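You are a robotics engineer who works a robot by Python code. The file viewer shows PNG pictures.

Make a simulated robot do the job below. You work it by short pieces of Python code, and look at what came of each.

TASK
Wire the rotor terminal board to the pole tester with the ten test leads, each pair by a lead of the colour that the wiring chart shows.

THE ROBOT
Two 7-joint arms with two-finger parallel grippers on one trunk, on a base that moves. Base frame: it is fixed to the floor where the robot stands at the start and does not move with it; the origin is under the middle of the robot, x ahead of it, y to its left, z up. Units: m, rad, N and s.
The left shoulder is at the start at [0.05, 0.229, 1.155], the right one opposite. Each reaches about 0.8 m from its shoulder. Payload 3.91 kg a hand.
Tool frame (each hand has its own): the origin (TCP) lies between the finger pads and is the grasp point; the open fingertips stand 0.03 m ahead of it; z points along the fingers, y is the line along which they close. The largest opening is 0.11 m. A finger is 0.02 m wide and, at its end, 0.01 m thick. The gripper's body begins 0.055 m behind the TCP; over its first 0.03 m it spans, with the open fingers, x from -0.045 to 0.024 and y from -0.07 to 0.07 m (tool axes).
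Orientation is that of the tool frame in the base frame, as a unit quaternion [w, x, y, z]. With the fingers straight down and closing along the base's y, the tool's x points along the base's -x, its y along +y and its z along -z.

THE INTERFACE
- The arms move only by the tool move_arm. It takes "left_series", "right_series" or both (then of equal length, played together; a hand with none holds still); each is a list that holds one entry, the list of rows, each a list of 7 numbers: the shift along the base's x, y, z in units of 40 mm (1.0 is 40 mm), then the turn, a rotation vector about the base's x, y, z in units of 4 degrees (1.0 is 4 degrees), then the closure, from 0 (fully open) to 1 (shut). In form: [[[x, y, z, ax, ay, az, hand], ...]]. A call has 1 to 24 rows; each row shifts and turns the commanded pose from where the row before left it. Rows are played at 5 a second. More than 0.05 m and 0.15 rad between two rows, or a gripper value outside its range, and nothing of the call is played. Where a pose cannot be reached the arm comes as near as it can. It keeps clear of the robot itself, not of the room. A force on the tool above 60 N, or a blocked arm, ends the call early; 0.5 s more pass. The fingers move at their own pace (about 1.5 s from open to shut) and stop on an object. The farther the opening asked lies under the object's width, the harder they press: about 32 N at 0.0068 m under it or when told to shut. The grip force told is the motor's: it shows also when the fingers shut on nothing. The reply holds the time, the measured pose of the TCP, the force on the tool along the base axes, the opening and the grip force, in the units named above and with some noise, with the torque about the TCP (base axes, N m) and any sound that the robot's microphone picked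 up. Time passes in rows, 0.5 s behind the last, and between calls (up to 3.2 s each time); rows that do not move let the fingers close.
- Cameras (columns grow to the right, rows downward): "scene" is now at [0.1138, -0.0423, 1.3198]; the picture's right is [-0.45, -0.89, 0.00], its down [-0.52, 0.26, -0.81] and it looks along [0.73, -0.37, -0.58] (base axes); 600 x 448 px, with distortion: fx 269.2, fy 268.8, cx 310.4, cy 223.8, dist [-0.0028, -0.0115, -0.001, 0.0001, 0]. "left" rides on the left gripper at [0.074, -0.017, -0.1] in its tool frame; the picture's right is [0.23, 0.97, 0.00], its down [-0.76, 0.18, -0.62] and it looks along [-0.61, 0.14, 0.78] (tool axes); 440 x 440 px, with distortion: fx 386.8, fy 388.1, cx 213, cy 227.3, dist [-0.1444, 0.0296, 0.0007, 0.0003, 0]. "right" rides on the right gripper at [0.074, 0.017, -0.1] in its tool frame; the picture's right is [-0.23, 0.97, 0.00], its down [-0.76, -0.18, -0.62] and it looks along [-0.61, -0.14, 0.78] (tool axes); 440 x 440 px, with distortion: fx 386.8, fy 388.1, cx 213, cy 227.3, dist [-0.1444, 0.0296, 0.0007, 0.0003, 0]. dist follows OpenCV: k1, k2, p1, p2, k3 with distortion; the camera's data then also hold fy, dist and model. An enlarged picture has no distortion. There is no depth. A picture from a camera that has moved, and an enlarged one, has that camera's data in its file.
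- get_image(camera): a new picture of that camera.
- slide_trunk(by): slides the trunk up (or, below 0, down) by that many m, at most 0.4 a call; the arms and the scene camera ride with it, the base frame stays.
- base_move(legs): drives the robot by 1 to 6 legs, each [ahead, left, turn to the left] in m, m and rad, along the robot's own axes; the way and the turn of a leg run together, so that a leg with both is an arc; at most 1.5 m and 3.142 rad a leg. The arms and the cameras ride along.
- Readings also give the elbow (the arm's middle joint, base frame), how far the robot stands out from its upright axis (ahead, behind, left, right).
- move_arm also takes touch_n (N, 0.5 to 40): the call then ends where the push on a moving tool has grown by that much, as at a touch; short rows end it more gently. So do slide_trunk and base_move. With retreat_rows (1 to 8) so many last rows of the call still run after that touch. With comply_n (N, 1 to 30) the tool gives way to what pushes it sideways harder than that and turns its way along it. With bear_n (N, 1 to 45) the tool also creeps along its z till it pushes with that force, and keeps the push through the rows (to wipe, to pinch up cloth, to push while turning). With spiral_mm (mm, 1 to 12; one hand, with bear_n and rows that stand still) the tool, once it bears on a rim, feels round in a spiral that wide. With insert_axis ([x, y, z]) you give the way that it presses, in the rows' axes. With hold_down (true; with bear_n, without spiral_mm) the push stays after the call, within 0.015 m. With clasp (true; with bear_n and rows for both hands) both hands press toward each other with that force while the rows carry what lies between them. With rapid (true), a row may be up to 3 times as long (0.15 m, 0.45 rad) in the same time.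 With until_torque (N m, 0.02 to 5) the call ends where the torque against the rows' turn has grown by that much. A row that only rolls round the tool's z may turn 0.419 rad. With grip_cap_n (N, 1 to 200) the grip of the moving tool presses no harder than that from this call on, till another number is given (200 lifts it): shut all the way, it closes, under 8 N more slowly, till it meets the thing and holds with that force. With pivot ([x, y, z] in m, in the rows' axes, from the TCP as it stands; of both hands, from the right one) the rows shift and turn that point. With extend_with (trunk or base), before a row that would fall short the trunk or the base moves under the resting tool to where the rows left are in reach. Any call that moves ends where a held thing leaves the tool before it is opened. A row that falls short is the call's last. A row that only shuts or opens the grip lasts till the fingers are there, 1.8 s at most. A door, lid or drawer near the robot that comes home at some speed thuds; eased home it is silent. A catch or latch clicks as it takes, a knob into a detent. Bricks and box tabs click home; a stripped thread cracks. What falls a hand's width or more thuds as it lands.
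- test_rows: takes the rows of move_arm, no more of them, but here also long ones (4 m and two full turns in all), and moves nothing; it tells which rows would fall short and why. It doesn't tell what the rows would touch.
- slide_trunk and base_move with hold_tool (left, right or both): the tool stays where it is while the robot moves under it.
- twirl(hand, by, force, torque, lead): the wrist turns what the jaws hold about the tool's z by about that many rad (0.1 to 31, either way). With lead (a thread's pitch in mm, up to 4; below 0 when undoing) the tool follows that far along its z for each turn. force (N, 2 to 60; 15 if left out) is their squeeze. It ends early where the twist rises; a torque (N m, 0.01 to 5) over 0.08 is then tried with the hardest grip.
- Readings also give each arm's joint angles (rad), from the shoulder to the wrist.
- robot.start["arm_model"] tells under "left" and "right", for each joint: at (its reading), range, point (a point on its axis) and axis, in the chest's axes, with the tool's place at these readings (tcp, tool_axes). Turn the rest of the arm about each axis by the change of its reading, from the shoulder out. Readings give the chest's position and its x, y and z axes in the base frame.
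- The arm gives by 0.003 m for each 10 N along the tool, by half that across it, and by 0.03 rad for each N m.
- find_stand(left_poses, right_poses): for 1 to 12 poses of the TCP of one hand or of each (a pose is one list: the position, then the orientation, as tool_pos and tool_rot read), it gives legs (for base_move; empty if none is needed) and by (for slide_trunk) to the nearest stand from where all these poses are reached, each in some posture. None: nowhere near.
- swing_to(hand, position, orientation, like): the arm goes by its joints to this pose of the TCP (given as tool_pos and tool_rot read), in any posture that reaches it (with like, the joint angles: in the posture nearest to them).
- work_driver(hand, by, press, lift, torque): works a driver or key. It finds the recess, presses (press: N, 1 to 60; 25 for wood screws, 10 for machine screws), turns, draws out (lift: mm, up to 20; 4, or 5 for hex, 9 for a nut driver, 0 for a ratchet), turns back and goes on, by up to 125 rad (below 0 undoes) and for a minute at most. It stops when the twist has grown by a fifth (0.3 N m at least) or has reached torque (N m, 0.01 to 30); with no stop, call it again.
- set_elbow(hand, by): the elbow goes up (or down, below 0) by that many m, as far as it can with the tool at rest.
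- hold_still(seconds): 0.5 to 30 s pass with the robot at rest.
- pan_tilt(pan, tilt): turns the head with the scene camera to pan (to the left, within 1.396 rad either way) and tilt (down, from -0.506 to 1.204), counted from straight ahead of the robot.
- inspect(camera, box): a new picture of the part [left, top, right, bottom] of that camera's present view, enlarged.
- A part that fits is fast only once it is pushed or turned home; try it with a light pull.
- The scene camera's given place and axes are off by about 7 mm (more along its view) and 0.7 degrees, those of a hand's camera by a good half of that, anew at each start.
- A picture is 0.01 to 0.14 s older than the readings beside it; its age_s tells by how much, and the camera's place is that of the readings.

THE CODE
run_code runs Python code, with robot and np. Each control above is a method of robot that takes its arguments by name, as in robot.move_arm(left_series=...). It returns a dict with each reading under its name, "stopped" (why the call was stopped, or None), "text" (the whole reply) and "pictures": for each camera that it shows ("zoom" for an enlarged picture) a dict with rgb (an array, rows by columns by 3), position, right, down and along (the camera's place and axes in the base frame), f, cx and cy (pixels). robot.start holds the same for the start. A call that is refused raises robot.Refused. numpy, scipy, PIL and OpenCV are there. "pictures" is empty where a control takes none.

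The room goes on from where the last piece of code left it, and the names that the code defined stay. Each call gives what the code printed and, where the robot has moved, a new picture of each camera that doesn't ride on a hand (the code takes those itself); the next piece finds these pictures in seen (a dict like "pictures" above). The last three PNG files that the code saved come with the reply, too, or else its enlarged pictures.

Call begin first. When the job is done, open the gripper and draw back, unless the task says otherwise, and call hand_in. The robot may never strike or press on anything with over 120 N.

Request:
begin()

```text
The code runs in /workdir/runs/start0.
t: 0.0
left_tool_pos: [0.3524, -0.0065, 1.1773]
left_tool_rot: [0.0, 0.0, 1.0, 0.001]
left_force: [-0.6, 0.3, 0.2]
left_ft_torque: [0.0, -0.01, 0.01]
left_gripper_width: 0.1101
left_grip_force: 0.1
left_joint angles: [1.958, 0.227, -1.312, 1.679, -1.141, 1.85, -1.578]
left_elbow: [0.332, 0.2784, 1.2782]
right_tool_pos: [0.2847, -0.3029, 1.1442]
right_tool_rot: [-0.001, 0.0, 1.0, -0.001]
right_force: [-0.4, 0.4, 0.0]
right_ft_torque: [0.01, 0.0, 0.0]
right_gripper_width: 0.1099
right_grip_force: 0.1
right_joint angles: [-0.052, 1.969, 0.581, 2.225, -0.935, 1.7, -2.311]
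right_elbow: [0.0724, -0.5122, 1.2842]
trunk travel left (down, up): [-0.375, 0.128]
robot x, y, heading: [-0.0001, -0.0021, 0.004]
stands out: [0.406, 0.295, 0.338, 0.583]
chest position: [0.0001, -0.0007, 1.1548]
chest axes: [[1.0, 0.0, 0.0], [0.0, 1.0, 0.0], [0.0, 0.0, 1.0]]
head pan, tilt: [-0.464, 0.618]
at 0 s; pictures: scene
```

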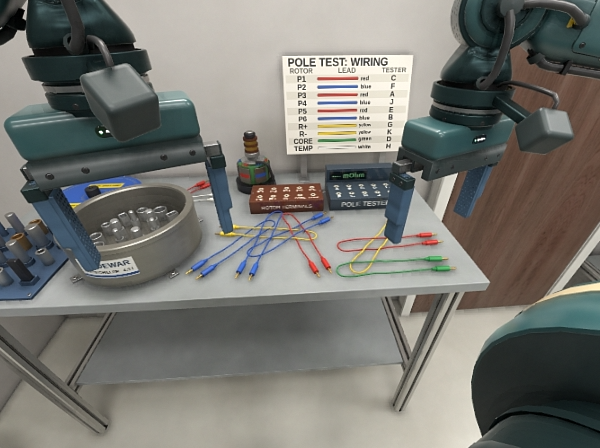

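```python
import json
print({k:(v if k not in('pictures','text','arm_model') else '...') for k,v in robot.start.items()})
print(json.dumps(robot.start['arm_model']))
from PIL import Image
def save(p,name):
    Image.fromarray(np.asarray(p['rgb']).astype(np.uint8)).save(name)
for i,b in enumerate([[275,45,425,165],[240,150,400,225],[170,190,470,290]]):
    r=robot.inspect(camera='scene',box=b)
    p=r['pictures']['zoom']; print({k:(v if k!='rgb' else v.shape) for k,v in p.items()})
    save(p,f'z{i}.png')
```

```text
{'stopped': None, 'text': '...', 't': 0.0, 'left_tool_pos': [0.3524, -0.0065, 1.1773], 'left_tool_rot': [0.0, 0.0, 1.0, 0.001], 'left_force': [-0.6, 0.3, 0.2], 'left_ft_torque': [0.0, -0.01, 0.01], 'left_gripper_width': 0.1101, 'left_grip_force': 0.1, 'left_joint angles': [1.958, 0.227, -1.312, 1.679, -1.141, 1.85, -1.578], 'left_elbow': [0.332, 0.2784, 1.2782], 'right_tool_pos': [0.2847, -0.3029, 1.1442], 'right_tool_rot': [-0.001, 0.0, 1.0, -0.001], 'right_force': [-0.4, 0.4, 0.0], 'right_ft_torque': [0.01, 0.0, 0.0], 'right_gripper_width': 0.1099, 'right_grip_force': 0.1, 'right_joint angles': [-0.052, 1.969, 0.581, 2.225, -0.935, 1.7, -2.311], 'right_elbow': [0.0724, -0.5122, 1.2842], 'trunk travel left (down, up)': [-0.375, 0.128], 'robot x, y, heading': [-0.0001, -0.0021, 0.004], 'stands out': [0.406, 0.295, 0.338, 0.583], 'chest position': [0.0001, -0.0007, 1.1548], 'chest axes': [[1.0, 0.0, 0.0], [0.0, 1.0, 0.0], [0.0, 0.0, 1.0]], 'head pan, tilt': [-0.464, 0.618], 'pictures': '...', 'arm_model': '...'}
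{"left": {"at": [1.95756, 0.22689, -1.31266, 1.67866, -1.14127, 1.85075, -1.57848], "range": [[-1.15192, 2.96706], [-0.40143, 2.56563], [-2.56563, 2.56563], [0.03491, 2.51327], [-2.86234, 2.86234], [-2.00713, 2.00713], [-3.00197, 3.00197]], "point": [[0.05, 0.1646, 0.0], [0.05, 0.229, 0.0], [0.1339, 0.2499, 0.0342], [0.3318, 0.2799, 0.1203], [0.3507, 0.1901, 0.1549], [0.3522, -0.0059, 0.2114], [0.3522, -0.006, 0.1564]], "axis": [[0.0, -1.0, 0.0], [-0.3772, 0.0, 0.9261], [-0.9024, -0.2249, -0.3675], [0.4179, -0.2487, -0.8738], [-0.0074, 0.9608, -0.2771], [1.0, 0.0076, -0.0005], [0.0005, 0.0008, 1.0]], "slides": [false, false, false, false, false, false, false], "tcp": [0.3521, -0.0061, 0.0214], "tool_axes": [[-1.0, 0.0001, 0.0005], [0.0001, 1.0, -0.0008], [-0.0005, -0.0008, -1.0]]}, "right": {"at": [-0.05236, 1.96943, 0.58119, 2.22599, -0.93567, 1.70047, -2.31169], "range": [[-1.15192, 2.96706], [-0.40143, 2.56563], [-2.56563, 2.56563], [0.03491, 2.51327], [-2.86234, 2.86234], [-2.00713, 2.00713], [-3.00197, 3.00197]], "point": [[0.05, -0.1646, 0.0], [0.05, -0.229, 0.0], [0.0519, -0.3147, 0.036], [0.0735, -0.5104, 0.1294], [0.1487, -0.4523, 0.1536], [0.2855, -0.3033, 0.1801], [0.2855, -0.3033, 0.1251]], "axis": [[0.0, -1.0, 0.0], [-0.9986, 0.0, 0.0524], [0.0203, -0.9216, 0.3876], [-0.508, 0.3243, 0.798], [0.6704, 0.7305, 0.1299], [-0.7367, 0.6762, -0.0003], [0.0006, 0.0001, -1.0]], "slides": [false, false, false, false, false, false, false], "tcp": [0.2856, -0.3033, -0.0099], "tool_axes": [[-1.0, 0.0017, -0.0006], [0.0017, 1.0, 0.0001], [0.0006, 0.0001, -1.0]]}}
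{'position': array([ 0.1138, -0.0423,  1.3198]), 'right': array([-0.4482, -0.8939,  0.    ]), 'down': array([-0.5181,  0.2598, -0.8149]), 'along': array([ 0.7285, -0.3653, -0.5796]), 'f': 994.8, 'cx': 152.7, 'cy': 664.3, 'age_s': 0.043, 'rgb': (447, 600, 3)}
{'position': array([ 0.1138, -0.0423,  1.3198]), 'right': array([-0.4482, -0.8939,  0.    ]), 'down': array([-0.5181,  0.2598, -0.8149]), 'along': array([ 0.7285, -0.3653, -0.5796]), 'f': 1009.0, 'cx': 263.8, 'cy': 359.5, 'age_s': 0.043, 'rgb': (447, 600, 3)}
{'position': array([ 0.1138, -0.0423,  1.3198]), 'right': array([-0.4482, -0.8939,  0.    ]), 'down': array([-0.5181,  0.2598, -0.8149]), 'along': array([ 0.7285, -0.3653, -0.5796]), 'f': 536.6, 'cx': 280.6, 'cy': 190.7, 'age_s': 0.043, 'rgb': (447, 600, 3)}
at 0 s; pictures: z0.png, z1.png, z2.png
```

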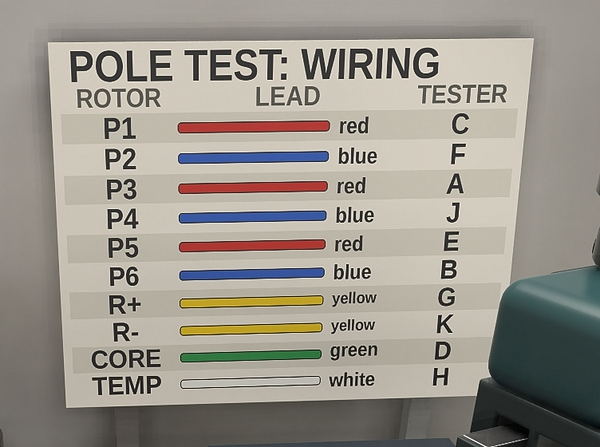

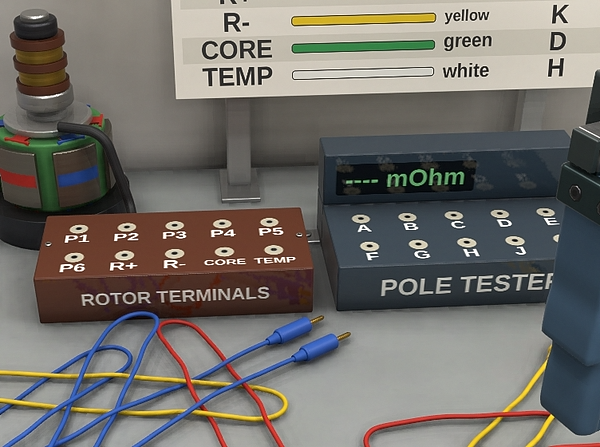

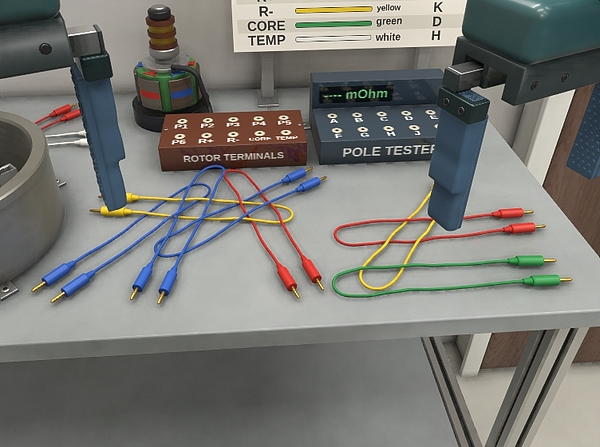

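```python
import cv2, pickle
from scipy.spatial.transform import Rotation as Rot
def pic(c):
    r=robot.get_image(camera=c); 
    return r['pictures'][c]
pl=pic('left'); pr=pic('right'); ps=pic('scene')
print({k:(v if k!='rgb' else v.shape) for k,v in pl.items()})
print({k:(v if k!='rgb' else v.shape) for k,v in pr.items()})
print({k:(v if k!='rgb' else v.shape) for k,v in ps.items()})
save(pl,'l.png'); save(pr,'r.png')
r=robot.inspect(camera='scene',box=[0,130,300,320]); save(r['pictures']['zoom'],'z0.png')
```

```text
{'position': array([ 0.2775, -0.0237,  1.2761]), 'right': array([-0.2275,  0.9738, -0.0026]), 'down': array([0.7611, 0.1794, 0.6232]), 'along': array([ 0.6073,  0.1398, -0.7821]), 'f': 386.8, 'cx': 213.0, 'cy': 227.3, 'fy': 388.1, 'dist': array([-0.1444,  0.0296,  0.0007,  0.0003,  0.    ]), 'model': 'radial', 'age_s': 0.052, 'rgb': (440, 440, 3)}
{'position': array([ 0.211 , -0.287 ,  1.2445]), 'right': array([0.2302, 0.9732, 0.0019]), 'down': array([ 0.762 , -0.1814,  0.6218]), 'along': array([ 0.6054, -0.1417, -0.7832]), 'f': 386.8, 'cx': 213.0, 'cy': 227.3, 'fy': 388.1, 'dist': array([-0.1444,  0.0296,  0.0007,  0.0003,  0.    ]), 'model': 'radial', 'age_s': 0.039, 'rgb': (440, 440, 3)}
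{'position': array([ 0.1138, -0.0423,  1.3198]), 'right': array([-0.4482, -0.8939,  0.    ]), 'down': array([-0.5181,  0.2598, -0.8149]), 'along': array([ 0.7285, -0.3653, -0.5796]), 'f': 269.2, 'cx': 310.4, 'cy': 223.8, 'fy': 268.8, 'dist': array([-0.0028, -0.0115, -0.001 ,  0.0001,  0.    ]), 'model': 'radial', 'age_s': 0.043, 'rgb': (448, 600, 3)}
at 0 s; pictures: l.png, r.png, z0.png
```

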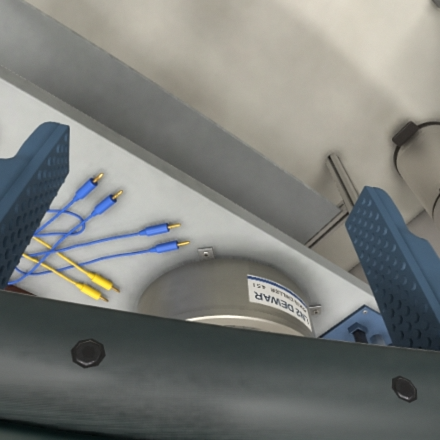

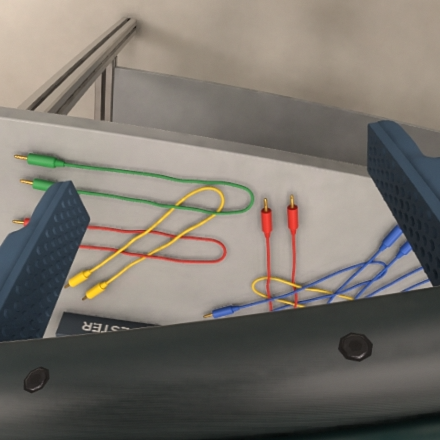

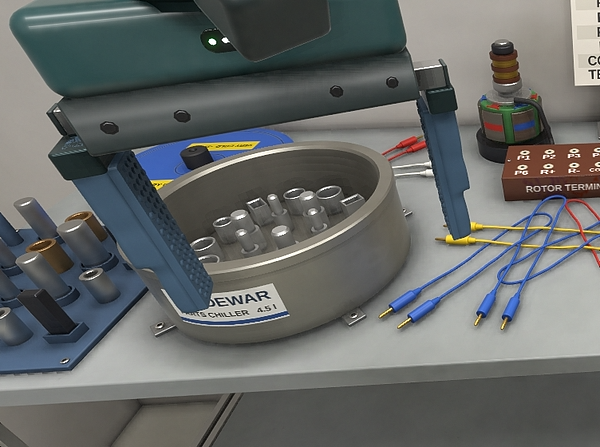

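```python
def ray(p,u,v):
    if 'dist' in p and p['dist'] is not None:
        K=np.array([[p['f'],0,p['cx']],[0,p.get('fy',p['f']),p['cy']],[0,0,1.]])
        x,y=cv2.undistortPointsIter(np.array([[[u,v]]],float),K,np.array(p['dist'],float),None,None,(3,50,1e-9))[0,0]
    else:
        x=(u-p['cx'])/p['f']; y=(v-p['cy'])/p.get('fy',p['f'])
    d=np.array(p['along'])+x*np.array(p['right'])+y*np.array(p['down'])
    return np.array(p['position'],float), d/np.linalg.norm(d)
def onz(p,u,v,z):
    o,d=ray(p,u,v); return o+d*(z-o[2])/d[2]
def proj(p,X):
    X=np.atleast_2d(X)-np.array(p['position'])
    c=np.stack([X@p['right'],X@p['down'],X@p['along']],1)
    K=np.array([[p['f'],0,p['cx']],[0,p.get('fy',p['f']),p['cy']],[0,0,1.]])
    d=np.array(p['dist'],float) if 'dist' in p else np.zeros(5)
    return cv2.projectPoints(c,np.zeros(3),np.zeros(3),K,d)[0][:,0]
def tri(obs):
    A=np.zeros((3,3));b=np.zeros(3);rs=[]
    for p,u,v in obs:
        o,d=ray(p,u,v);M=np.eye(3)-np.outer(d,d);A+=M;b+=M@o;rs.append((o,M))
    X=np.linalg.solve(A,b)
    return X,[np.linalg.norm(M@(X-o)) for o,M in rs]
np.set_printoptions(precision=4,suppress=True,linewidth=160)
for o in [[(ps,455,268),(pr,15,156)],[(ps,447,259),(pr,21,181)],[(ps,319,277),(pr,293,195)],[(ps,331,273),(pr,266,198)],[(ps,186,274),(pl,179,225)],[(ps,198,279),(pl,189,243)],[(ps,235,279),(pl,121,191)],[(ps,250,279),(pl,102,173)]]:
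    print(tri(o))
```

```text
(array([ 0.3513, -0.5341,  0.885 ]), [np.float64(0.007425148263740699), np.float64(0.007425148263740579)])
(array([ 0.3851, -0.55  ,  0.8774]), [np.float64(0.007330519396824669), np.float64(0.007330519396824625)])
(array([ 0.483 , -0.2515,  0.8662]), [np.float64(0.004072814176463981), np.float64(0.004072814176464017)])
(array([ 0.4826, -0.2834,  0.8637]), [np.float64(0.004887163075408695), np.float64(0.0048871630754085404)])
(array([0.5272, 0.0016, 0.9599]), [np.float64(0.004036034832144707), np.float64(0.0040360348321446795)])
(array([0.6841, 0.0159, 0.7985]), [np.float64(0.015187649911036903), np.float64(0.015187649911036888)])
(array([ 0.5617, -0.0781,  0.8717]), [np.float64(0.0009536598498234634), np.float64(0.0009536598498234383)])
(array([ 0.5327, -0.1034,  0.8852]), [np.float64(0.0035464934570114924), np.float64(0.0035464934570114386)])
at 0 s; pictures: none, as the robot has not moved
```

```python
for n,(u,v) in dict(e0=(0,308),e1=(240,296),c=(489,283),cb=(408,188),bl=(251,214),br=(324,211),tl=(330,210),dew=(130,285),red=(190,190)).items():
    print(n,onz(ps,u,v,0.865))
def ortho(p,z,x0,x1,y0,y1,res=0.001,ang=0):
    # picture up = +x, left = +y
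    xs=np.arange(x1,x0,-res); ys=np.arange(y1,y0,-res)
    XX,YY=np.meshgrid(xs,ys,indexing='ij')
    c,s=np.cos(ang),np.sin(ang)
    P=np.stack([c*XX.ravel()-s*YY.ravel(),s*XX.ravel()+c*YY.ravel(),np.full(XX.size,z)],1)
    uv=proj(p,P).reshape(len(xs),len(ys),2).astype(np.float32)
    return cv2.remap(np.asarray(p['rgb']).astype(np.uint8),uv[...,0],uv[...,1],cv2.INTER_CUBIC)
Image.fromarray(ortho(ps,0.865,0.2,1.2,-0.9,0.4,0.0015)).save('o.png')
```

```text
e0 [0.7029 0.3799 0.865 ]
e1 [ 0.516  -0.0772  0.865 ]
c [ 0.3022 -0.5827  0.865 ]
cb [ 0.7267 -0.7412  0.865 ]
bl [ 0.8137 -0.1891  0.865 ]
br [ 0.7282 -0.3979  0.865 ]
tl [ 0.7248 -0.4176  0.865 ]
dew [0.6547 0.1335 0.865 ]
red [ 1.0614 -0.0401  0.865 ]
at 0 s; pictures: o.png
```

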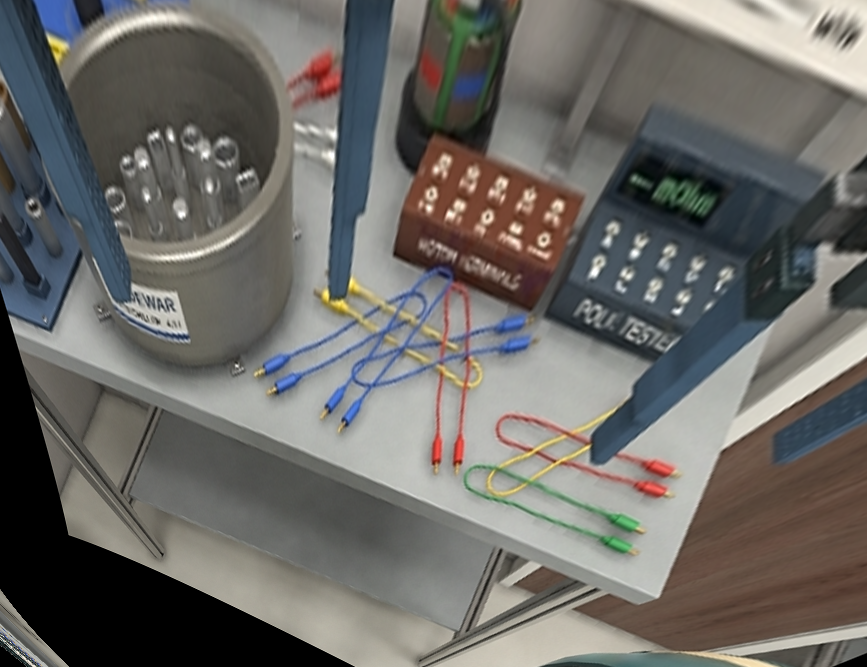

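```python
r=robot.base_move(legs=[[0,0,-0.398]])
print(r['text'])
r=robot.pan_tilt(pan=0,tilt=0.62)
print(r['text'])
```

```text
t: 1.7
left_tool_pos: [0.3224, -0.1434, 1.1769]
left_tool_rot: [0.0, 0.199, 0.98, 0.0]
left_force: [0.2, 0.1, -0.2]
left_ft_torque: [-0.06, 0.03, 0.0]
left_gripper_width: 0.1101
left_grip_force: 0.0
left_joint angles: [1.958, 0.227, -1.312, 1.679, -1.141, 1.852, -1.578]
left_elbow: [0.4137, 0.1278, 1.2749]
right_tool_pos: [0.1447, -0.3899, 1.145]
right_tool_rot: [0.001, 0.2, 0.98, 0.0]
right_force: [-0.1, -0.4, 0.0]
right_ft_torque: [0.01, 0.03, 0.01]
right_gripper_width: 0.1099
right_grip_force: 0.1
right_joint angles: [-0.052, 1.969, 0.581, 2.227, -0.935, 1.7, -2.311]
right_elbow: [-0.1289, -0.5033, 1.2832]
trunk travel left (down, up): [-0.375, 0.128]
robot x, y, heading: [-0.0057, -0.0036, -0.401]
stands out: [0.406, 0.295, 0.338, 0.582]
chest position: [0.0003, -0.0005, 1.1548]
chest axes: [[0.9208, -0.3901, -0.0001], [0.3901, 0.9208, -0.0003], [0.0002, 0.0002, 1.0]]
head pan, tilt: [-0.464, 0.618]
t: 3.0
left_tool_pos: [0.3221, -0.1437, 1.1769]
left_tool_rot: [0.0, 0.199, 0.98, -0.001]
left_force: [0.1, 0.7, -0.2]
left_ft_torque: [0.0, -0.01, 0.03]
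left_gripper_width: 0.1101
left_grip_force: 0.1
left_joint angles: [1.958, 0.227, -1.312, 1.679, -1.141, 1.85, -1.578]
left_elbow: [0.4137, 0.1278, 1.2749]
right_tool_pos: [0.1444, -0.3902, 1.1449]
right_tool_rot: [0.0, 0.2, 0.98, 0.0]
right_force: [-0.2, 0.7, -0.1]
right_ft_torque: [-0.01, 0.01, -0.02]
right_gripper_width: 0.1099
right_grip_force: 0.1
right_joint angles: [-0.052, 1.969, 0.581, 2.225, -0.935, 1.7, -2.311]
right_elbow: [-0.1327, -0.5015, 1.2843]
trunk travel left (down, up): [-0.375, 0.128]
robot x, y, heading: [-0.0057, -0.0036, -0.401]
stands out: [0.406, 0.295, 0.338, 0.583]
chest position: [0.0001, -0.0007, 1.1548]
chest axes: [[0.9206, -0.3905, 0.0], [0.3905, 0.9206, 0.0], [0.0, 0.0, 1.0]]
head pan, tilt: [0.0, 0.618]
at 3 s; pictures: scene
```

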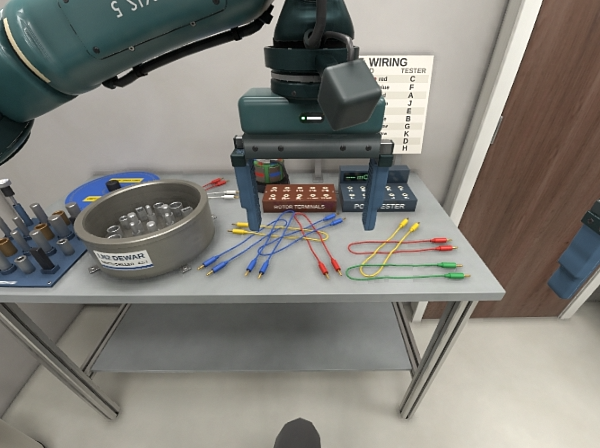

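```python
import time
PSI=-0.398
RT=Rot.from_euler('z',PSI).as_matrix()   # T -> base
def toT(p): return np.asarray(p)@RT
def toB(p): return np.asarray(p)@RT.T
def q2R(q): return Rot.from_quat([q[1],q[2],q[3],q[0]]).as_matrix()
def R2q(R):
    q=Rot.from_matrix(R).as_quat(); return [float(q[3]),float(q[0]),float(q[1]),float(q[2])]
S={'last':r,'grip':{'left':0.0,'right':0.0}}
def upd(r):
    if 'left_tool_pos' in r: S['last']=r
    return r
def pose(h,r=None):
    r=r or S['last']; return toT(r[h+'_tool_pos']), RT.T@q2R(r[h+'_tool_rot'])
def picT(p,r=None,cam=None):
    p=dict(p)
    for k in ('position','right','down','along'): p[k]=toT(p[k])
    p['cam']=cam
    if r is not None and cam in('left','right'): p['tool']=pose(cam,r if 'left_tool_pos' in r else None)
    return p
def pic(c):
    r=upd(robot.get_image(camera=c)); return picT(r['pictures'][c],r,c)
def zoom(c,box):
    r=upd(robot.inspect(camera=c,box=[int(round(b)) for b in box])); return picT(r['pictures']['zoom'],r,c)
def mkrows(p0,R0,wps,g0,step=0.035,astep=0.11):
    rows=[]
    for w in wps:
        p1,R1=w[0],w[1]; g1=w[2] if len(w)>2 and w[2] is not None else g0
        if p1 is None: p1=p0
        if R1 is None: R1=R0
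        d=toB(np.asarray(p1,float)-p0); rv=toB(Rot.from_matrix(R1@R0.T).as_rotvec())
        n=max(1,int(np.ceil(max(np.linalg.norm(d)/step,np.linalg.norm(rv)/astep))))
        for i in range(n): rows.append([*map(float,d/n/0.04),*map(float,rv/n/np.radians(4)),float(g1)])
        p0,R0,g0=np.asarray(p1,float),R1,g1
    return rows
def brief(r,h):
    p,R=pose(h,r)
    print(h,'t',r['t'],'p',p,'z',R[:,2].round(3),'y',R[:,1].round(3),'F',toT(r[h+'_force']).round(1),'w',r[h+'_gripper_width'],'gf',r[h+'_grip_force'],'stop:',r['stopped'])
def extra(r):
    ls=[l for l in r['text'].split('\n') if not any(l.startswith(k) for k in ('t:','left_','right_','trunk travel','robot x','stands out','chest ','head pan'))]
    if ls: print('   >>',' | '.join(ls))
def play(h,rows,quiet=False,**kw):
    for i in range(0,len(rows),24):
        r=upd(robot.move_arm(**{h+'_series':[rows[i:i+24]]},**kw))
        S['grip'][h]=rows[min(i+23,len(rows)-1)][6]
        extra(r)
        if r['stopped']: break
    if not quiet or r['stopped']: brief(r,h)
    return r
def path(h,wps,step=0.035,astep=0.11,quiet=False,**kw):
    p0,R0=pose(h); return play(h,mkrows(p0,R0,wps,S['grip'][h],step,astep),quiet,**kw)
def go(h,p=None,R=None,g=None,**kw): return path(h,[(p,R,g)],**kw)
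def test(h,wps,**kw):
    p0,R0=pose(h); rows=mkrows(p0,R0,wps,S['grip'][h],step=kw.get('step',0.1),astep=kw.get('astep',0.3))
    r=robot.test_rows(**{h+'_series':[rows]}); return r
RD=np.array([[-1,0,0],[0,1,0],[0,0,-1.]])
def Rz(a): return Rot.from_euler('z',a,degrees=True).as_matrix()
def Ry(a): return Rot.from_euler('y',a,degrees=True).as_matrix()
def Rx(a): return Rot.from_euler('x',a,degrees=True).as_matrix()
def ori(yaw=0,tilt=0): # tilt>0: fingers lean forward (camera on top); yaw about vertical
    return Rz(yaw)@Ry(-tilt)@RD
print(ori(0,45)[:,2])
print(test('left',[([0.33,0.30,1.2],RD)])['text'])
r=go('left',[0.33,0.30,1.2],RD)
print(r['pictures'].keys())
```

```text
[ 0.7071  0.     -0.7071]
every row is in reach
   >> left joints allow a turn about the tool's z of: [0.698, -5.411]
left t 5.3 p [0.3295 0.3029 1.1977] z [-0.001 -0.004 -1.   ] y [ 0.003  1.    -0.004] F [ 1.1 -0.6 -1.6] w 0.1101 gf 0.1 stop: None
dict_keys([])
at 5 s; pictures: scene
```

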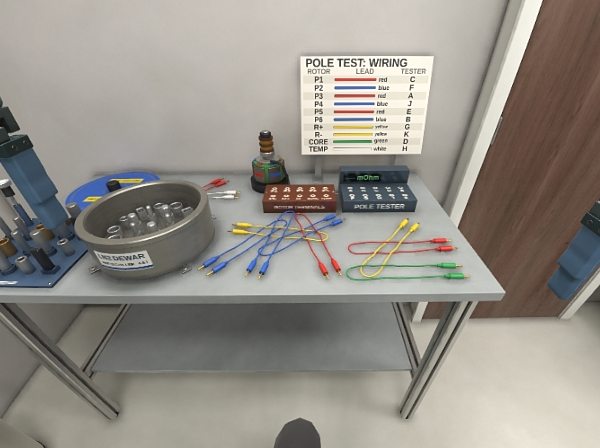

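```python
s0=pic('scene')
z=zoom('scene',[190,195,350,290]); save(z,'z0.png')
z=zoom('scene',[330,195,480,290]); save(z,'z1.png')
z=zoom('scene',[140,140,280,230]); save(z,'z2.png')
for n,(u,v) in dict(e0=(0,288),e1=(240,290),c=(504,293),cb=(418,174),bl=(263,212),br=(336,212),tl=(341,212),tr=(416,212),dew=(130,285),red=(226,181),wh=(238,196)).items():
    print(n,onz(s0,u,v,0.865))
```

```text
e0 [0.5181 0.6918 0.865 ]
e1 [0.5168 0.1511 0.865 ]
c [ 0.5051 -0.4189  0.865 ]
cb [ 1.1033 -0.4296  0.865 ]
bl [0.829  0.1446 0.865 ]
br [ 0.8281 -0.0828  0.865 ]
tl [ 0.828  -0.0984  0.865 ]
tr [ 0.827  -0.3322  0.865 ]
dew [0.531  0.3988 0.865 ]
red [1.0446 0.3141 0.865 ]
wh [0.9301 0.2442 0.865 ]
at 5 s; pictures: z0.png, z1.png, z2.png
```

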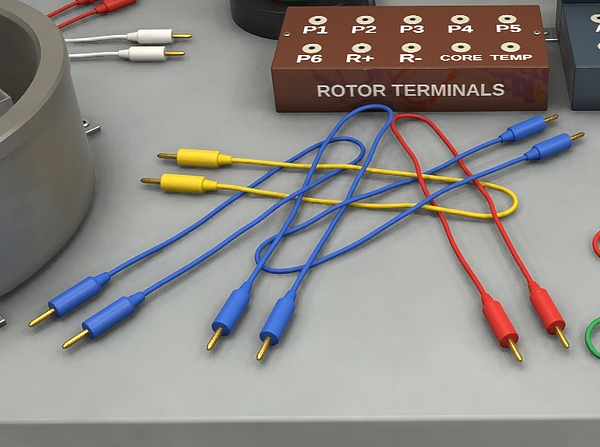

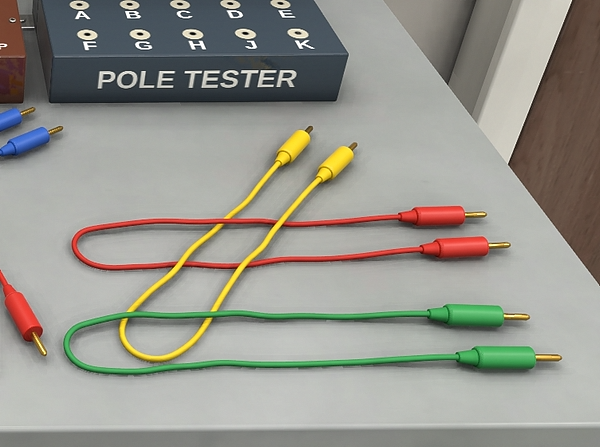

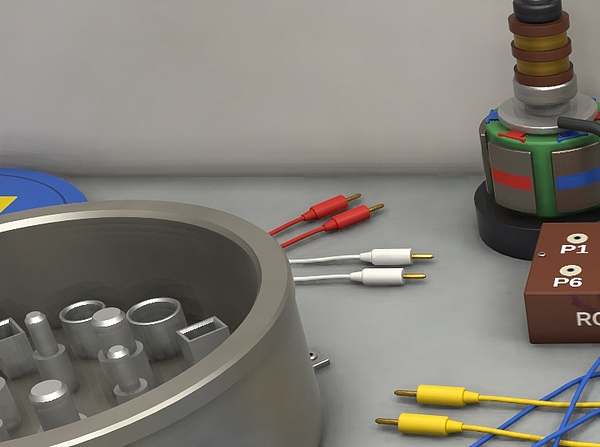

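```python
r=upd(robot.pan_tilt(pan=0,tilt=1.2))
s=pic('scene'); save(s,'s.png')
print(s['position'])
```

```text
[ 0.0881 -0.0004  1.2749]
at 7 s; pictures: scene, s.png
```

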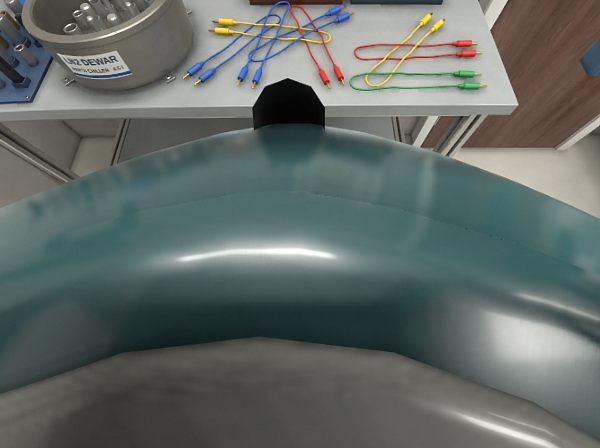

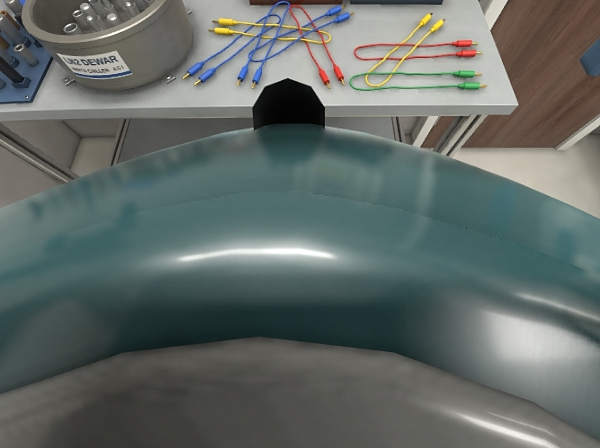

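```python
r=upd(robot.pan_tilt(pan=0,tilt=0.7))
r=go('left',[0.2,0.36,1.16],RD)
r=go('right',[0.2,-0.34,1.16],RD)
print(r['text'])
```

```text
>> left hand out of reach, approached as far as the arm can: row 3 (row 3: joint 1, 6 at its end (1 is at the shoulder); short by 0.008 m and 0.0 rad) | left joints allow a turn about the tool's z of: [0.698, -5.236]
left t 9.2 p [0.2592 0.3322 1.18  ] z [-0.002 -0.002 -1.   ] y [-0.004  1.    -0.002] F [-1.2  0.  -0.4] w 0.1101 gf 0.0 stop: None
   >> right joints allow a turn about the tool's z of: [5.76, -0.698]
right t 10.7 p [ 0.2011 -0.3423  1.1602] z [-0.     0.002 -1.   ] y [0.003 1.    0.002] F [ 0.7  0.1 -0.2] w 0.1099 gf 0.1 stop: None
t: 10.7
left_tool_pos: [0.3679, 0.2058, 1.1799]
left_tool_rot: [0.0, 0.195, 0.981, 0.0]
left_force: [-1.3, 0.2, 0.3]
left_ft_torque: [0.0, 0.04, -0.03]
left_gripper_width: 0.1101
left_grip_force: 0.0
left_joint angles: [2.922, 1.368, -2.166, 2.182, -0.918, 2.019, -2.244]
left_elbow: [0.2798, 0.4575, 1.2253]
right_tool_pos: [0.0527, -0.3935, 1.1602]
right_tool_rot: [0.0, 0.199, 0.98, 0.001]
right_force: [0.7, -0.2, -0.2]
right_ft_torque: [0.02, 0.04, -0.01]
right_gripper_width: 0.1099
right_grip_force: 0.1
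right_joint angles: [0.813, 1.768, 0.012, 2.344, -0.829, 2.016, -2.276]
right_elbow: [-0.1905, -0.5001, 1.2102]
right joints allow a turn about the tool's z of: [5.76, -0.698]
trunk travel left (down, up): [-0.375, 0.128]
robot x, y, heading: [-0.0057, -0.0036, -0.401]
stands out: [0.306, 0.295, 0.596, 0.602]
chest position: [0.0003, -0.0004, 1.1532]
chest axes: [[0.9206, -0.3905, -0.0002], [0.3905, 0.9206, 0.0], [0.0002, -0.0001, 1.0]]
head pan, tilt: [0.0, 0.698]
at 11 s; pictures: scene
```

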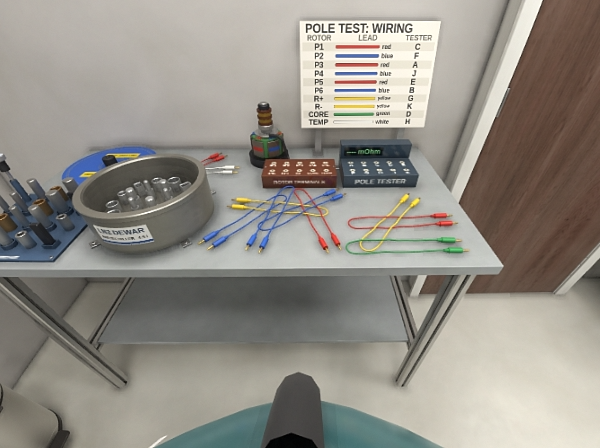

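```python
r=upd(robot.base_move(legs=[[0.17,-0.03,0]]))
print(r['text'])
AM=robot.start['arm_model']
def chest(r=None):
    r=r or S['last']; return toT(r['chest position']), RT.T@np.array(r['chest axes']).T
def fk(h,q,full=False):
    m=AM[h]; R=np.eye(3); t=np.zeros(3); pts=[];axs=[]
    for i in range(7):
        a=np.array(m['axis'][i]); a=a/np.linalg.norm(a); p=np.array(m['point'][i])
        pts.append(R@p+t); axs.append(R@a)
        Ri=Rot.from_rotvec(a*(q[i]-m['at'][i])).as_matrix()
        t=R@(p-Ri@p)+t; R=R@Ri
    P=R@np.array(m['tcp'])+t; RR=R@np.array(m['tool_axes']).T
    return (P,RR,np.array(pts),np.array(axs)) if full else (P,RR)
cp,cR=chest()
for h in('left','right'):
    P,RR,pts,axs=fk(h,r[h+'_joint angles'],True); print(cp+cR@P,pose(h)[0]); print(cR@RR); print(cp+pts@cR.T)
```

```text
t: 12.4
left_tool_pos: [0.5147, 0.1126, 1.1792]
left_tool_rot: [-0.001, 0.194, 0.981, -0.001]
left_force: [0.0, 0.6, -0.5]
left_ft_torque: [-0.02, 0.01, 0.02]
left_gripper_width: 0.1101
left_grip_force: 0.1
left_joint angles: [2.922, 1.368, -2.166, 2.182, -0.92, 2.019, -2.244]
left_elbow: [0.426, 0.3636, 1.2305]
right_tool_pos: [0.2029, -0.4859, 1.1609]
right_tool_rot: [0.0, 0.199, 0.98, 0.0]
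right_force: [-0.1, -0.2, 0.2]
right_ft_torque: [0.03, 0.0, -0.02]
right_gripper_width: 0.1099
right_grip_force: 0.0
right_joint angles: [0.81, 1.768, 0.014, 2.346, -0.831, 2.014, -2.272]
right_elbow: [-0.0413, -0.5898, 1.2093]
trunk travel left (down, up): [-0.373, 0.13]
robot x, y, heading: [0.1466, -0.09, -0.406]
stands out: [0.306, 0.295, 0.596, 0.602]
chest position: [0.148, -0.0937, 1.1535]
chest axes: [[0.9215, -0.3884, -0.0004], [0.3884, 0.9215, 0.0001], [0.0004, -0.0003, 1.0]]
head pan, tilt: [0.0, 0.698]
[0.4307 0.3042 1.1793] [0.4308 0.3033 1.1792]
[[-1.     -0.0081  0.0008]
 [-0.0081  1.     -0.0019]
 [-0.0009 -0.0019 -1.    ]]
[[0.2229 0.1355 1.1535]
 [0.223  0.1999 1.1535]
 [0.2271 0.291  1.1718]
 [0.2513 0.5002 1.2278]
 [0.3148 0.4472 1.2805]
 [0.4305 0.3045 1.3693]
 [0.4306 0.3044 1.3143]]
[ 0.3753 -0.3697  1.161 ] [ 0.3754 -0.3693  1.1609]
[[-1.      0.0046  0.0012]
 [ 0.0046  1.     -0.0003]
 [-0.0013 -0.0004 -1.    ]]
[[ 0.2226 -0.1937  1.1535]
 [ 0.2225 -0.2581  1.1535]
 [ 0.2093 -0.3492  1.166 ]
 [ 0.1919 -0.5619  1.21  ]
 [ 0.2556 -0.5099  1.2634]
 [ 0.3751 -0.3697  1.351 ]
 [ 0.3751 -0.3697  1.296 ]]
at 12 s; pictures: scene
```

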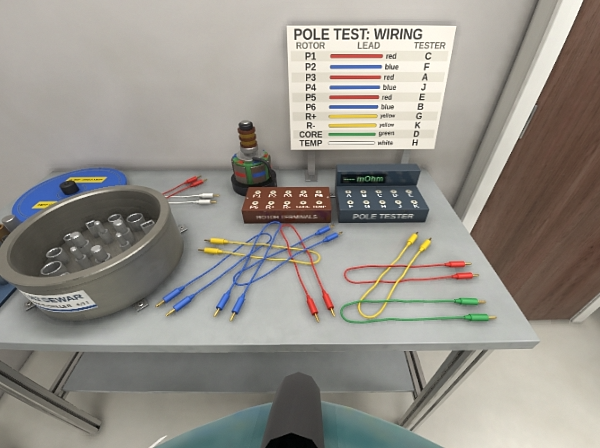

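```python
RU=Rz(180)@RD
def oriU(yaw=0,tilt=0): return Rz(yaw)@Ry(-tilt)@RU    # camera on the far/top side
def oriD(yaw=0,tilt=0): return Rz(yaw)@Ry(-tilt)@RD    # camera on the near/under side
def rod(a,t):
    K=np.array([[0,-a[2],a[1]],[a[2],0,-a[0]],[-a[1],a[0],0]]); return np.eye(3)+np.sin(t)*K+(1-np.cos(t))*K@K
_AM={h:(np.array([np.array(a)/np.linalg.norm(a) for a in AM[h]['axis']]),np.array(AM[h]['point']),np.array(AM[h]['at']),np.array(AM[h]['tcp']),Rot.from_matrix(np.array(AM[h]['tool_axes']).T).as_matrix(),np.array(AM[h]['range'])) for h in AM}
def fk(h,q,full=False):
    A,Pn,at,tcp,TA,_=_AM[h]; R=np.eye(3); t=np.zeros(3); pts=[];axs=[]
    for i in range(7):
        pts.append(R@Pn[i]+t); axs.append(R@A[i]); Ri=rod(A[i],q[i]-at[i])
        t=R@(Pn[i]-Ri@Pn[i])+t; R=R@Ri
    return (R@tcp+t,R@TA,np.array(pts),np.array(axs)) if full else (R@tcp+t,R@TA)
def ik1(h,p,R,q0,it=60,center=0.15):
    rng=_AM[h][5]; q=np.array(q0,float); mid=rng.mean(1); half=(rng[:,1]-rng[:,0])/2
    for k in range(it):
        P,RR,pts,axs=fk(h,q,True)
        e=np.r_[p-P,0.3*cv2.Rodrigues(R@RR.T)[0].ravel()]
        J=np.vstack([np.cross(axs,P-pts).T,0.3*axs.T])
        Ji=J.T@np.linalg.inv(J@J.T+1e-4*np.eye(6))
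        dq=Ji@e
        if k<it-12:
            g=-((q-mid)/half)**5; dq+=center*(np.eye(7)-Ji@J)@g*3
        m=np.abs(dq).max()
        if m>0.4: dq*=0.4/m
        q=np.clip(q+dq,rng[:,0],rng[:,1])
    P,RR=fk(h,q); err=np.linalg.norm(np.r_[p-P,0.3*cv2.Rodrigues(R@RR.T)[0].ravel()])
    return q,err,np.minimum(q-rng[:,0],rng[:,1]-q).min()
def ik(h,p,R,cp=None,n=8,q0=None,show=True):
    c,cR=chest(); 
    if cp is not None: c=np.array(cp)
    pc=cR.T@(np.array(p)-c); Rc=cR.T@R; rng=_AM[h][5]; sols=[]; rs=np.random.RandomState(0)
    starts=[S['last'][h+'_joint angles'] if q0 is None else q0]+[rs.uniform(rng[:,0],rng[:,1])*0.8 for _ in range(n)]
    for i,s in enumerate(starts):
        q,e,m=ik1(h,pc,Rc,s)
        if e<0.001 and not any(np.abs(q-o[0]).max()<0.3 for o in sols):
            el=c+cR@fk(h,q,True)[2][3]; sols.append((q,m,el,i))
    sols.sort(key=lambda s:-s[1])
    if show:
        for s in sols[:4]: print('  ',h,s[0].round(2),'margin %.2f'%s[1],'elbow',s[2].round(2),'cur' if s[3]==0 else '')
        if not sols: print('  ',h,'none')
    return sols
t=time.time()
print('view'); ik('right',[0.78,-0.15,1.05],oriU(0,45)); ik('left',[0.78,0.05,1.05],oriU(0,45))
print('insert A'); ik('right',[0.87,-0.3,0.95],oriU(0,50)); ik('left',[0.87,0.1,0.95],oriU(0,50))
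print('insert B'); ik('right',[0.87,-0.3,0.95],oriD(0,45)); ik('left',[0.87,0.1,0.95],oriD(0,45))
print(time.time()-t)
```

```text
view
   right [ 1.65  0.57 -1.58  1.68  0.92 -1.27 -1.93] margin 0.74 elbow [ 0.49 -0.41  1.18] 
   right [ 0.79 -0.39  0.02  1.68  2.75  1.66 -0.06] margin 0.01 elbow [ 0.44 -0.14  0.97] 
   left [ 1.78  0.44 -1.75  1.62 -2.15  1.21  1.34] margin 0.71 elbow [0.51 0.32 1.21] cur
   left [ 1.67  0.45 -1.6   1.62  0.92 -1.29 -1.87] margin 0.71 elbow [0.51 0.32 1.18] 
   left [ 0.79 -0.4  -0.09  1.62  2.74  1.66  0.07] margin 0.00 elbow [0.44 0.08 0.97] 
insert A
   right [ 1.44  0.72 -1.62  1.3   0.84 -0.75 -2.21] margin 0.79 elbow [ 0.47 -0.45  1.12] 
   right [ 1.41  0.72 -1.57  1.3  -2.31  0.77  0.91] margin 0.55 elbow [ 0.47 -0.45  1.11] 
   right [ 0.9  -0.3   0.6   1.3  -0.29 -1.16  2.64] margin 0.10 elbow [ 0.47 -0.18  0.98] 
   left [ 1.4   0.42 -1.55  1.25  0.67 -0.96 -2.02] margin 0.82 elbow [0.51 0.31 1.1 ] 
   left [ 1.53  0.41 -1.78  1.25 -2.37  0.88  1.24] margin 0.49 elbow [0.51 0.31 1.14] cur
   left [ 0.79 -0.35  0.16  1.25  2.77  1.13 -0.04] margin 0.05 elbow [0.44 0.1  0.96] 
insert B
   right [ 1.26  0.67 -1.25  1.24  0.84 -0.94  0.67] margin 1.06 elbow [ 0.47 -0.44  1.08] 
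   right [ 0.89  0.38 -0.44  1.24  0.42 -1.2   0.28] margin 0.79 elbow [ 0.46 -0.37  0.98] 
   right [ 1.56  0.68 -1.79  1.24 -2.09  0.74 -2.27] margin 0.73 elbow [ 0.48 -0.44  1.15] 
   left [ 1.29  0.38 -1.31  1.19  0.68 -1.08  0.92] margin 0.78 elbow [0.51 0.3  1.08] 
   left [ 1.59  0.38 -1.84  1.19 -2.19  0.87 -1.99] margin 0.68 elbow [0.52 0.3  1.15] cur
   left [ 1.04  0.25 -0.82  1.19  0.38 -1.22  0.66] margin 0.65 elbow [0.49 0.26 1.01] 
1.3723082542419434
at 12 s; pictures: none, as the robot has not moved
```

```python
r=path('right',[([0.55,-0.30,1.14],Rz(-90)@RD),([0.6,-0.28,1.12],Rz(-180)@RD),([0.78,-0.2,1.06],oriU(0,45))])
print(r['right_joint angles'])
r=path('left',[([0.52,0.27,1.18],Rz(90)@RD),([0.56,0.25,1.16],Rz(180)@RD),([0.62,0.22,1.14],oriU(0,30))])
print(r['left_joint angles'])
pr=pic('right'); pl=pic('left'); save(pr,'r.png'); save(pl,'l.png')
```

```text
>> right joints allow a turn about the tool's z of: [2.967, -3.142]
   >> right joints allow a turn about the tool's z of: [1.745, -4.363]
right t 21.1 p [ 0.7805 -0.2028  1.0611] z [ 0.705  0.001 -0.709] y [-0.    -1.    -0.001] F [-0.1  0.7 -0.7] w 0.1099 gf 0.0 stop: None
[-1.0, 2.566, 0.916, 1.712, -1.937, 0.855, 1.335]
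   >> left joints allow a turn about the tool's z of: [3.316, -2.967]
   >> left joints allow a turn about the tool's z of: [4.014, -1.92]
left t 29.5 p [0.618  0.2204 1.1396] z [ 0.499  0.001 -0.867] y [ 0.002 -1.     0.   ] F [-0.7 -1.2  0.5] w 0.1101 gf 0.1 stop: None
[2.489, 1.025, -2.101, 2.101, -1.487, 1.311, 1.014]
at 30 s; pictures: scene, r.png, l.png
```

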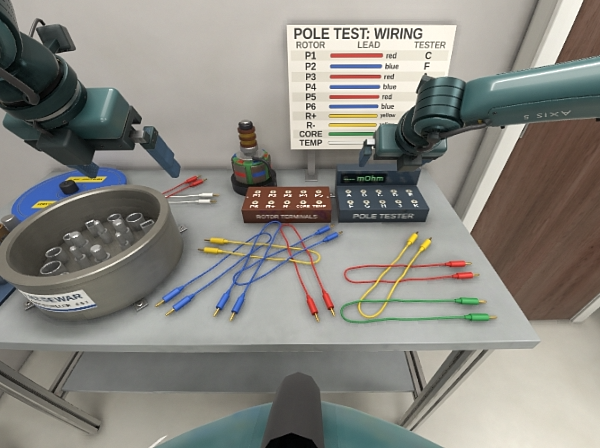

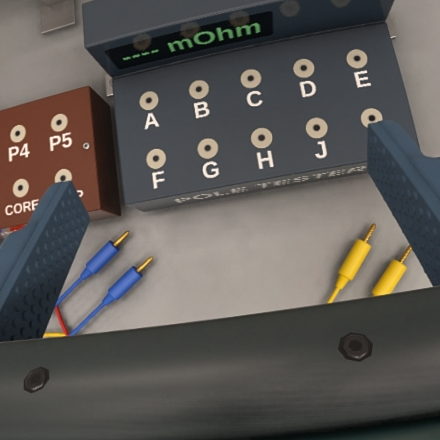

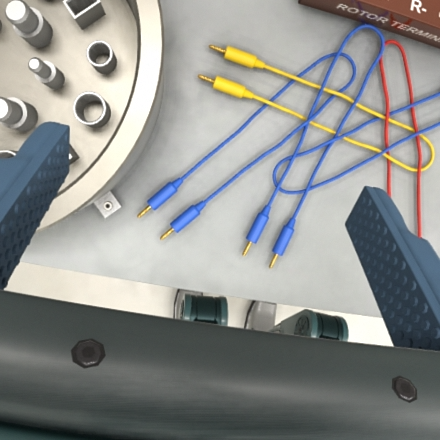

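```python
def swing(h,p,R,like=None):
    kw={} if like is None else {'like':[float(x) for x in like]}
    r=upd(robot.swing_to(hand=h,position=[float(x) for x in toB(p)],orientation=R2q(RT@R),**kw)); extra(r); brief(r,h); print(r[h+'_joint angles']); return r
r=go('right',[0.66,-0.3,1.14],oriU(0,40))
print(r['right_joint angles'])
sols=ik('right',[0.66,-0.3,1.14],oriU(0,40),q0=[1.8,0.7,-1.7,1.9,-2.2,1.2,1.2])
```

```text
>> right joints allow a turn about the tool's z of: [1.92, -4.014]
right t 31.1 p [ 0.6607 -0.2985  1.1391] z [ 0.648 -0.002 -0.762] y [-0.001 -1.     0.001] F [-0.2  0.3  0.1] w 0.1099 gf 0.0 stop: None
[-0.6, 2.11, 0.878, 2.08, -1.682, 1.101, 1.028]
   right [ 1.89  1.13 -1.47  2.07  1.31 -1.43 -2.19] margin 0.44 elbow [ 0.36 -0.53  1.2 ] 
   right [ 1.9   1.13 -1.49  2.07 -1.83  1.43  0.96] margin 0.44 elbow [ 0.36 -0.53  1.2 ] cur
   right [-0.44  2.2   0.67  2.07 -1.6   0.98  1.02] margin 0.37 elbow [ 0.32 -0.5   1.32]
at 31 s; pictures: scene
```

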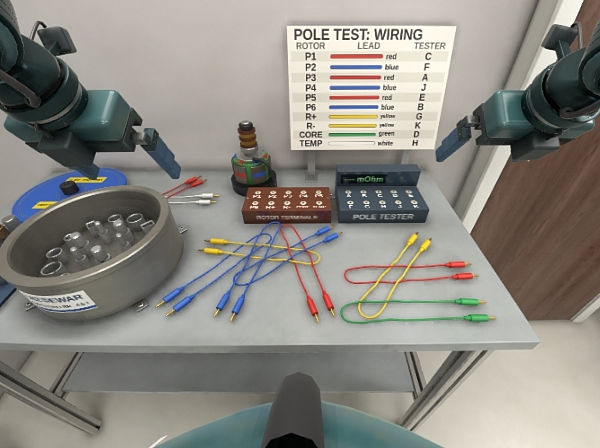

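```python
r=swing('right',[0.66,-0.3,1.14],oriU(0,40),like=[1.9,1.13,-1.49,2.07,-1.83,1.43,0.96])
r=go('right',[0.82,-0.17,1.04],oriU(0,45)); print(r['right_joint angles'])
pr=pic('right'); save(pr,'r.png')
z=zoom('right',[140,40,290,190]); save(z,'z0.png'); print({k:(v if k!='rgb' else v.shape) for k,v in z.items()})
z=zoom('scene',[340,100,480,205]); save(z,'z1.png')
```

```text
right t 36.1 p [ 0.6602 -0.3012  1.1404] z [ 0.64   0.002 -0.768] y [ 0.001 -1.    -0.003] F [0.7 0.3 0.7] w 0.1099 gf 0.0 stop: None
[1.826, 1.127, -1.401, 2.068, -1.843, 1.454, 0.941]
   >> right joints allow a turn about the tool's z of: [2.443, -4.363]
right t 37.9 p [ 0.819  -0.1694  1.0382] z [ 0.706 -0.005 -0.708] y [-0.002 -1.     0.004] F [-0.5 -0.  -0.6] w 0.1099 gf 0.0 stop: None
[1.621, 0.546, -1.576, 1.508, -2.21, 1.176, 1.096]
{'position': array([ 0.8003, -0.1857,  1.1602]), 'right': array([-0.1625, -0.9739, -0.1586]), 'down': array([-0.9791,  0.1791, -0.0969]), 'along': array([ 0.1229,  0.1394, -0.9825]), 'f': 1080.7, 'cx': 214.2, 'cy': 544.0, 'age_s': 0.032, 'rgb': (440, 440, 3), 'cam': 'right', 'tool': (array([ 0.819 , -0.1694,  1.0382]), array([[ 0.7082, -0.0024,  0.706 ],
       [ 0.0014, -1.    , -0.0049],
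       [ 0.706 ,  0.0045, -0.7082]]))}
at 38 s; pictures: scene, r.png, z0.png, z1.png
```

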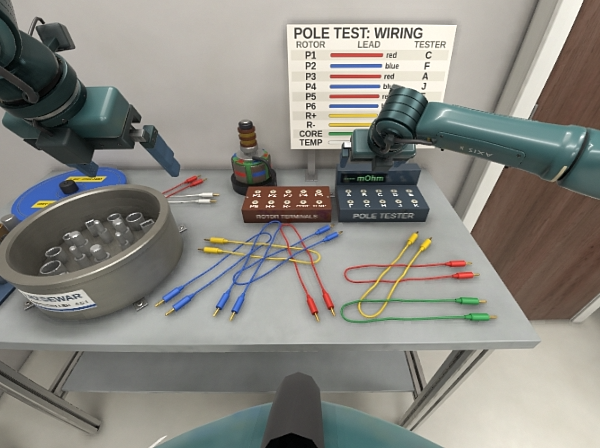

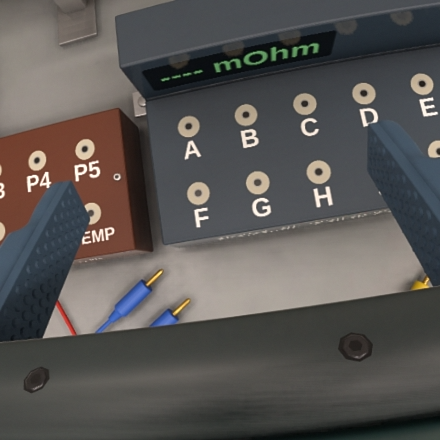

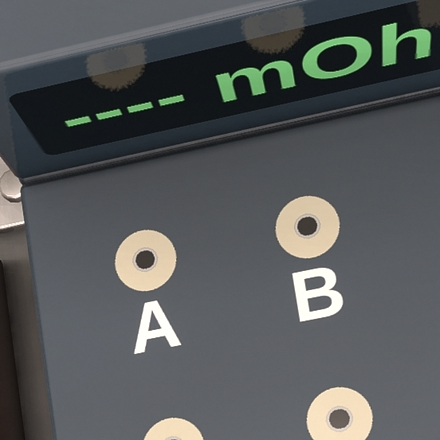

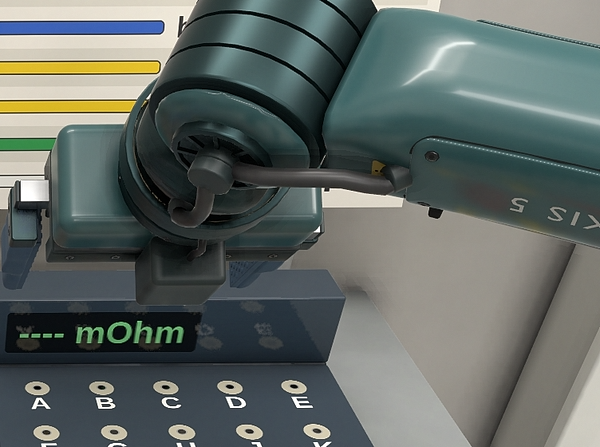

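```python
def still(h,n=2): return play(h,[[0,0,0,0,0,0,S['grip'][h]]]*n,quiet=True)
CAL=[]
def camgo(h,target,R,dist,minz=1.0):
    # pose that puts target on the camera's line through picture point a little above the middle
    cp=np.array([0.074,-0.017 if h=='left' else 0.017,-0.1]); al=np.array([-0.50,0.12 if h=='left' else -0.12,0.86])
    p=np.array(target)-R@(cp+al*dist); return p
views=[([0.88,-0.2,0.91],oriU(0,45),0.27),([0.88,-0.2,0.91],oriU(30,45),0.27),([0.88,-0.2,0.91],oriU(-25,55),0.28),([0.88,-0.15,0.91],oriU(0,65),0.33),
       ([0.88,-0.1,0.91],Rx(22)@oriU(10,45),0.28),([0.88,-0.1,0.91],Rx(-20)@oriU(10,45),0.28),([0.88,0.02,0.91],oriU(25,45),0.26),([0.88,0.02,0.91],oriU(50,50),0.28),([0.88,-0.05,0.91],oriU(15,50),0.38)]
for t,R,d in views:
    p=camgo('right',t,R,d); print(p)
```

```text
[ 0.8297 -0.2154  1.0466]
[ 0.8441 -0.2385  1.0466]
[ 0.8028 -0.1823  1.0448]
[ 0.7519 -0.1726  1.0702]
[ 0.8308 -0.1785  1.036 ]
[ 0.8308 -0.074   1.0561]
[ 0.8427 -0.0131  1.037 ]
[ 0.8507 -0.0408  1.0511]
[ 0.7916 -0.1033  1.1446]
at 38 s; pictures: none, as the robot has not moved
```

```python
for t,R,d in views:
    p=camgo('right',t,R,d); go('right',p,R,quiet=True); robot.hold_still(seconds=0.5); CAL.append(pic('right'))
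brief(S['last'],'right'); print(S['last']['right_joint angles'])
def sheet(ims,cols,name,scale=1):
    ims=[np.asarray(i['rgb'] if isinstance(i,dict) else i).astype(np.uint8) for i in ims]
    H=max(i.shape[0] for i in ims);W=max(i.shape[1] for i in ims); rows=(len(ims)+cols-1)//cols
    o=np.zeros((rows*H,cols*W,3),np.uint8)
    for k,i in enumerate(ims): o[k//cols*H:k//cols*H+i.shape[0],k%cols*W:k%cols*W+i.shape[1]]=i
    if scale!=1: o=cv2.resize(o,None,fx=scale,fy=scale,interpolation=cv2.INTER_AREA if scale<1 else cv2.INTER_CUBIC)
    Image.fromarray(o).save(name)
sheet(CAL,3,'a.png')
```

```text
>> right joints allow a turn about the tool's z of: [2.618, -4.189]
   >> right joints allow a turn about the tool's z of: [2.967, -2.967]
   >> right joints allow a turn about the tool's z of: [1.745, -4.887]
   >> right joints allow a turn about the tool's z of: [1.92, -5.236]
   >> right joints allow a turn about the tool's z of: [2.269, -4.014]
   >> right joints allow a turn about the tool's z of: [2.443, -4.014]
   >> right joints allow a turn about the tool's z of: [2.443, -3.665]
   >> right joints allow a turn about the tool's z of: [3.142, -2.793]
   >> right joints allow a turn about the tool's z of: [2.618, -4.014]
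right t 56.2 p [ 0.7894 -0.1033  1.1459] z [ 0.744  0.195 -0.639] y [ 0.254 -0.967 -0.   ] F [-0.7  0.6  0.8] w 0.1099 gf 0.0 stop: None
[1.881, 0.511, -1.621, 1.58, -1.983, 1.091, 0.956]
at 57 s; pictures: scene, a.png
```

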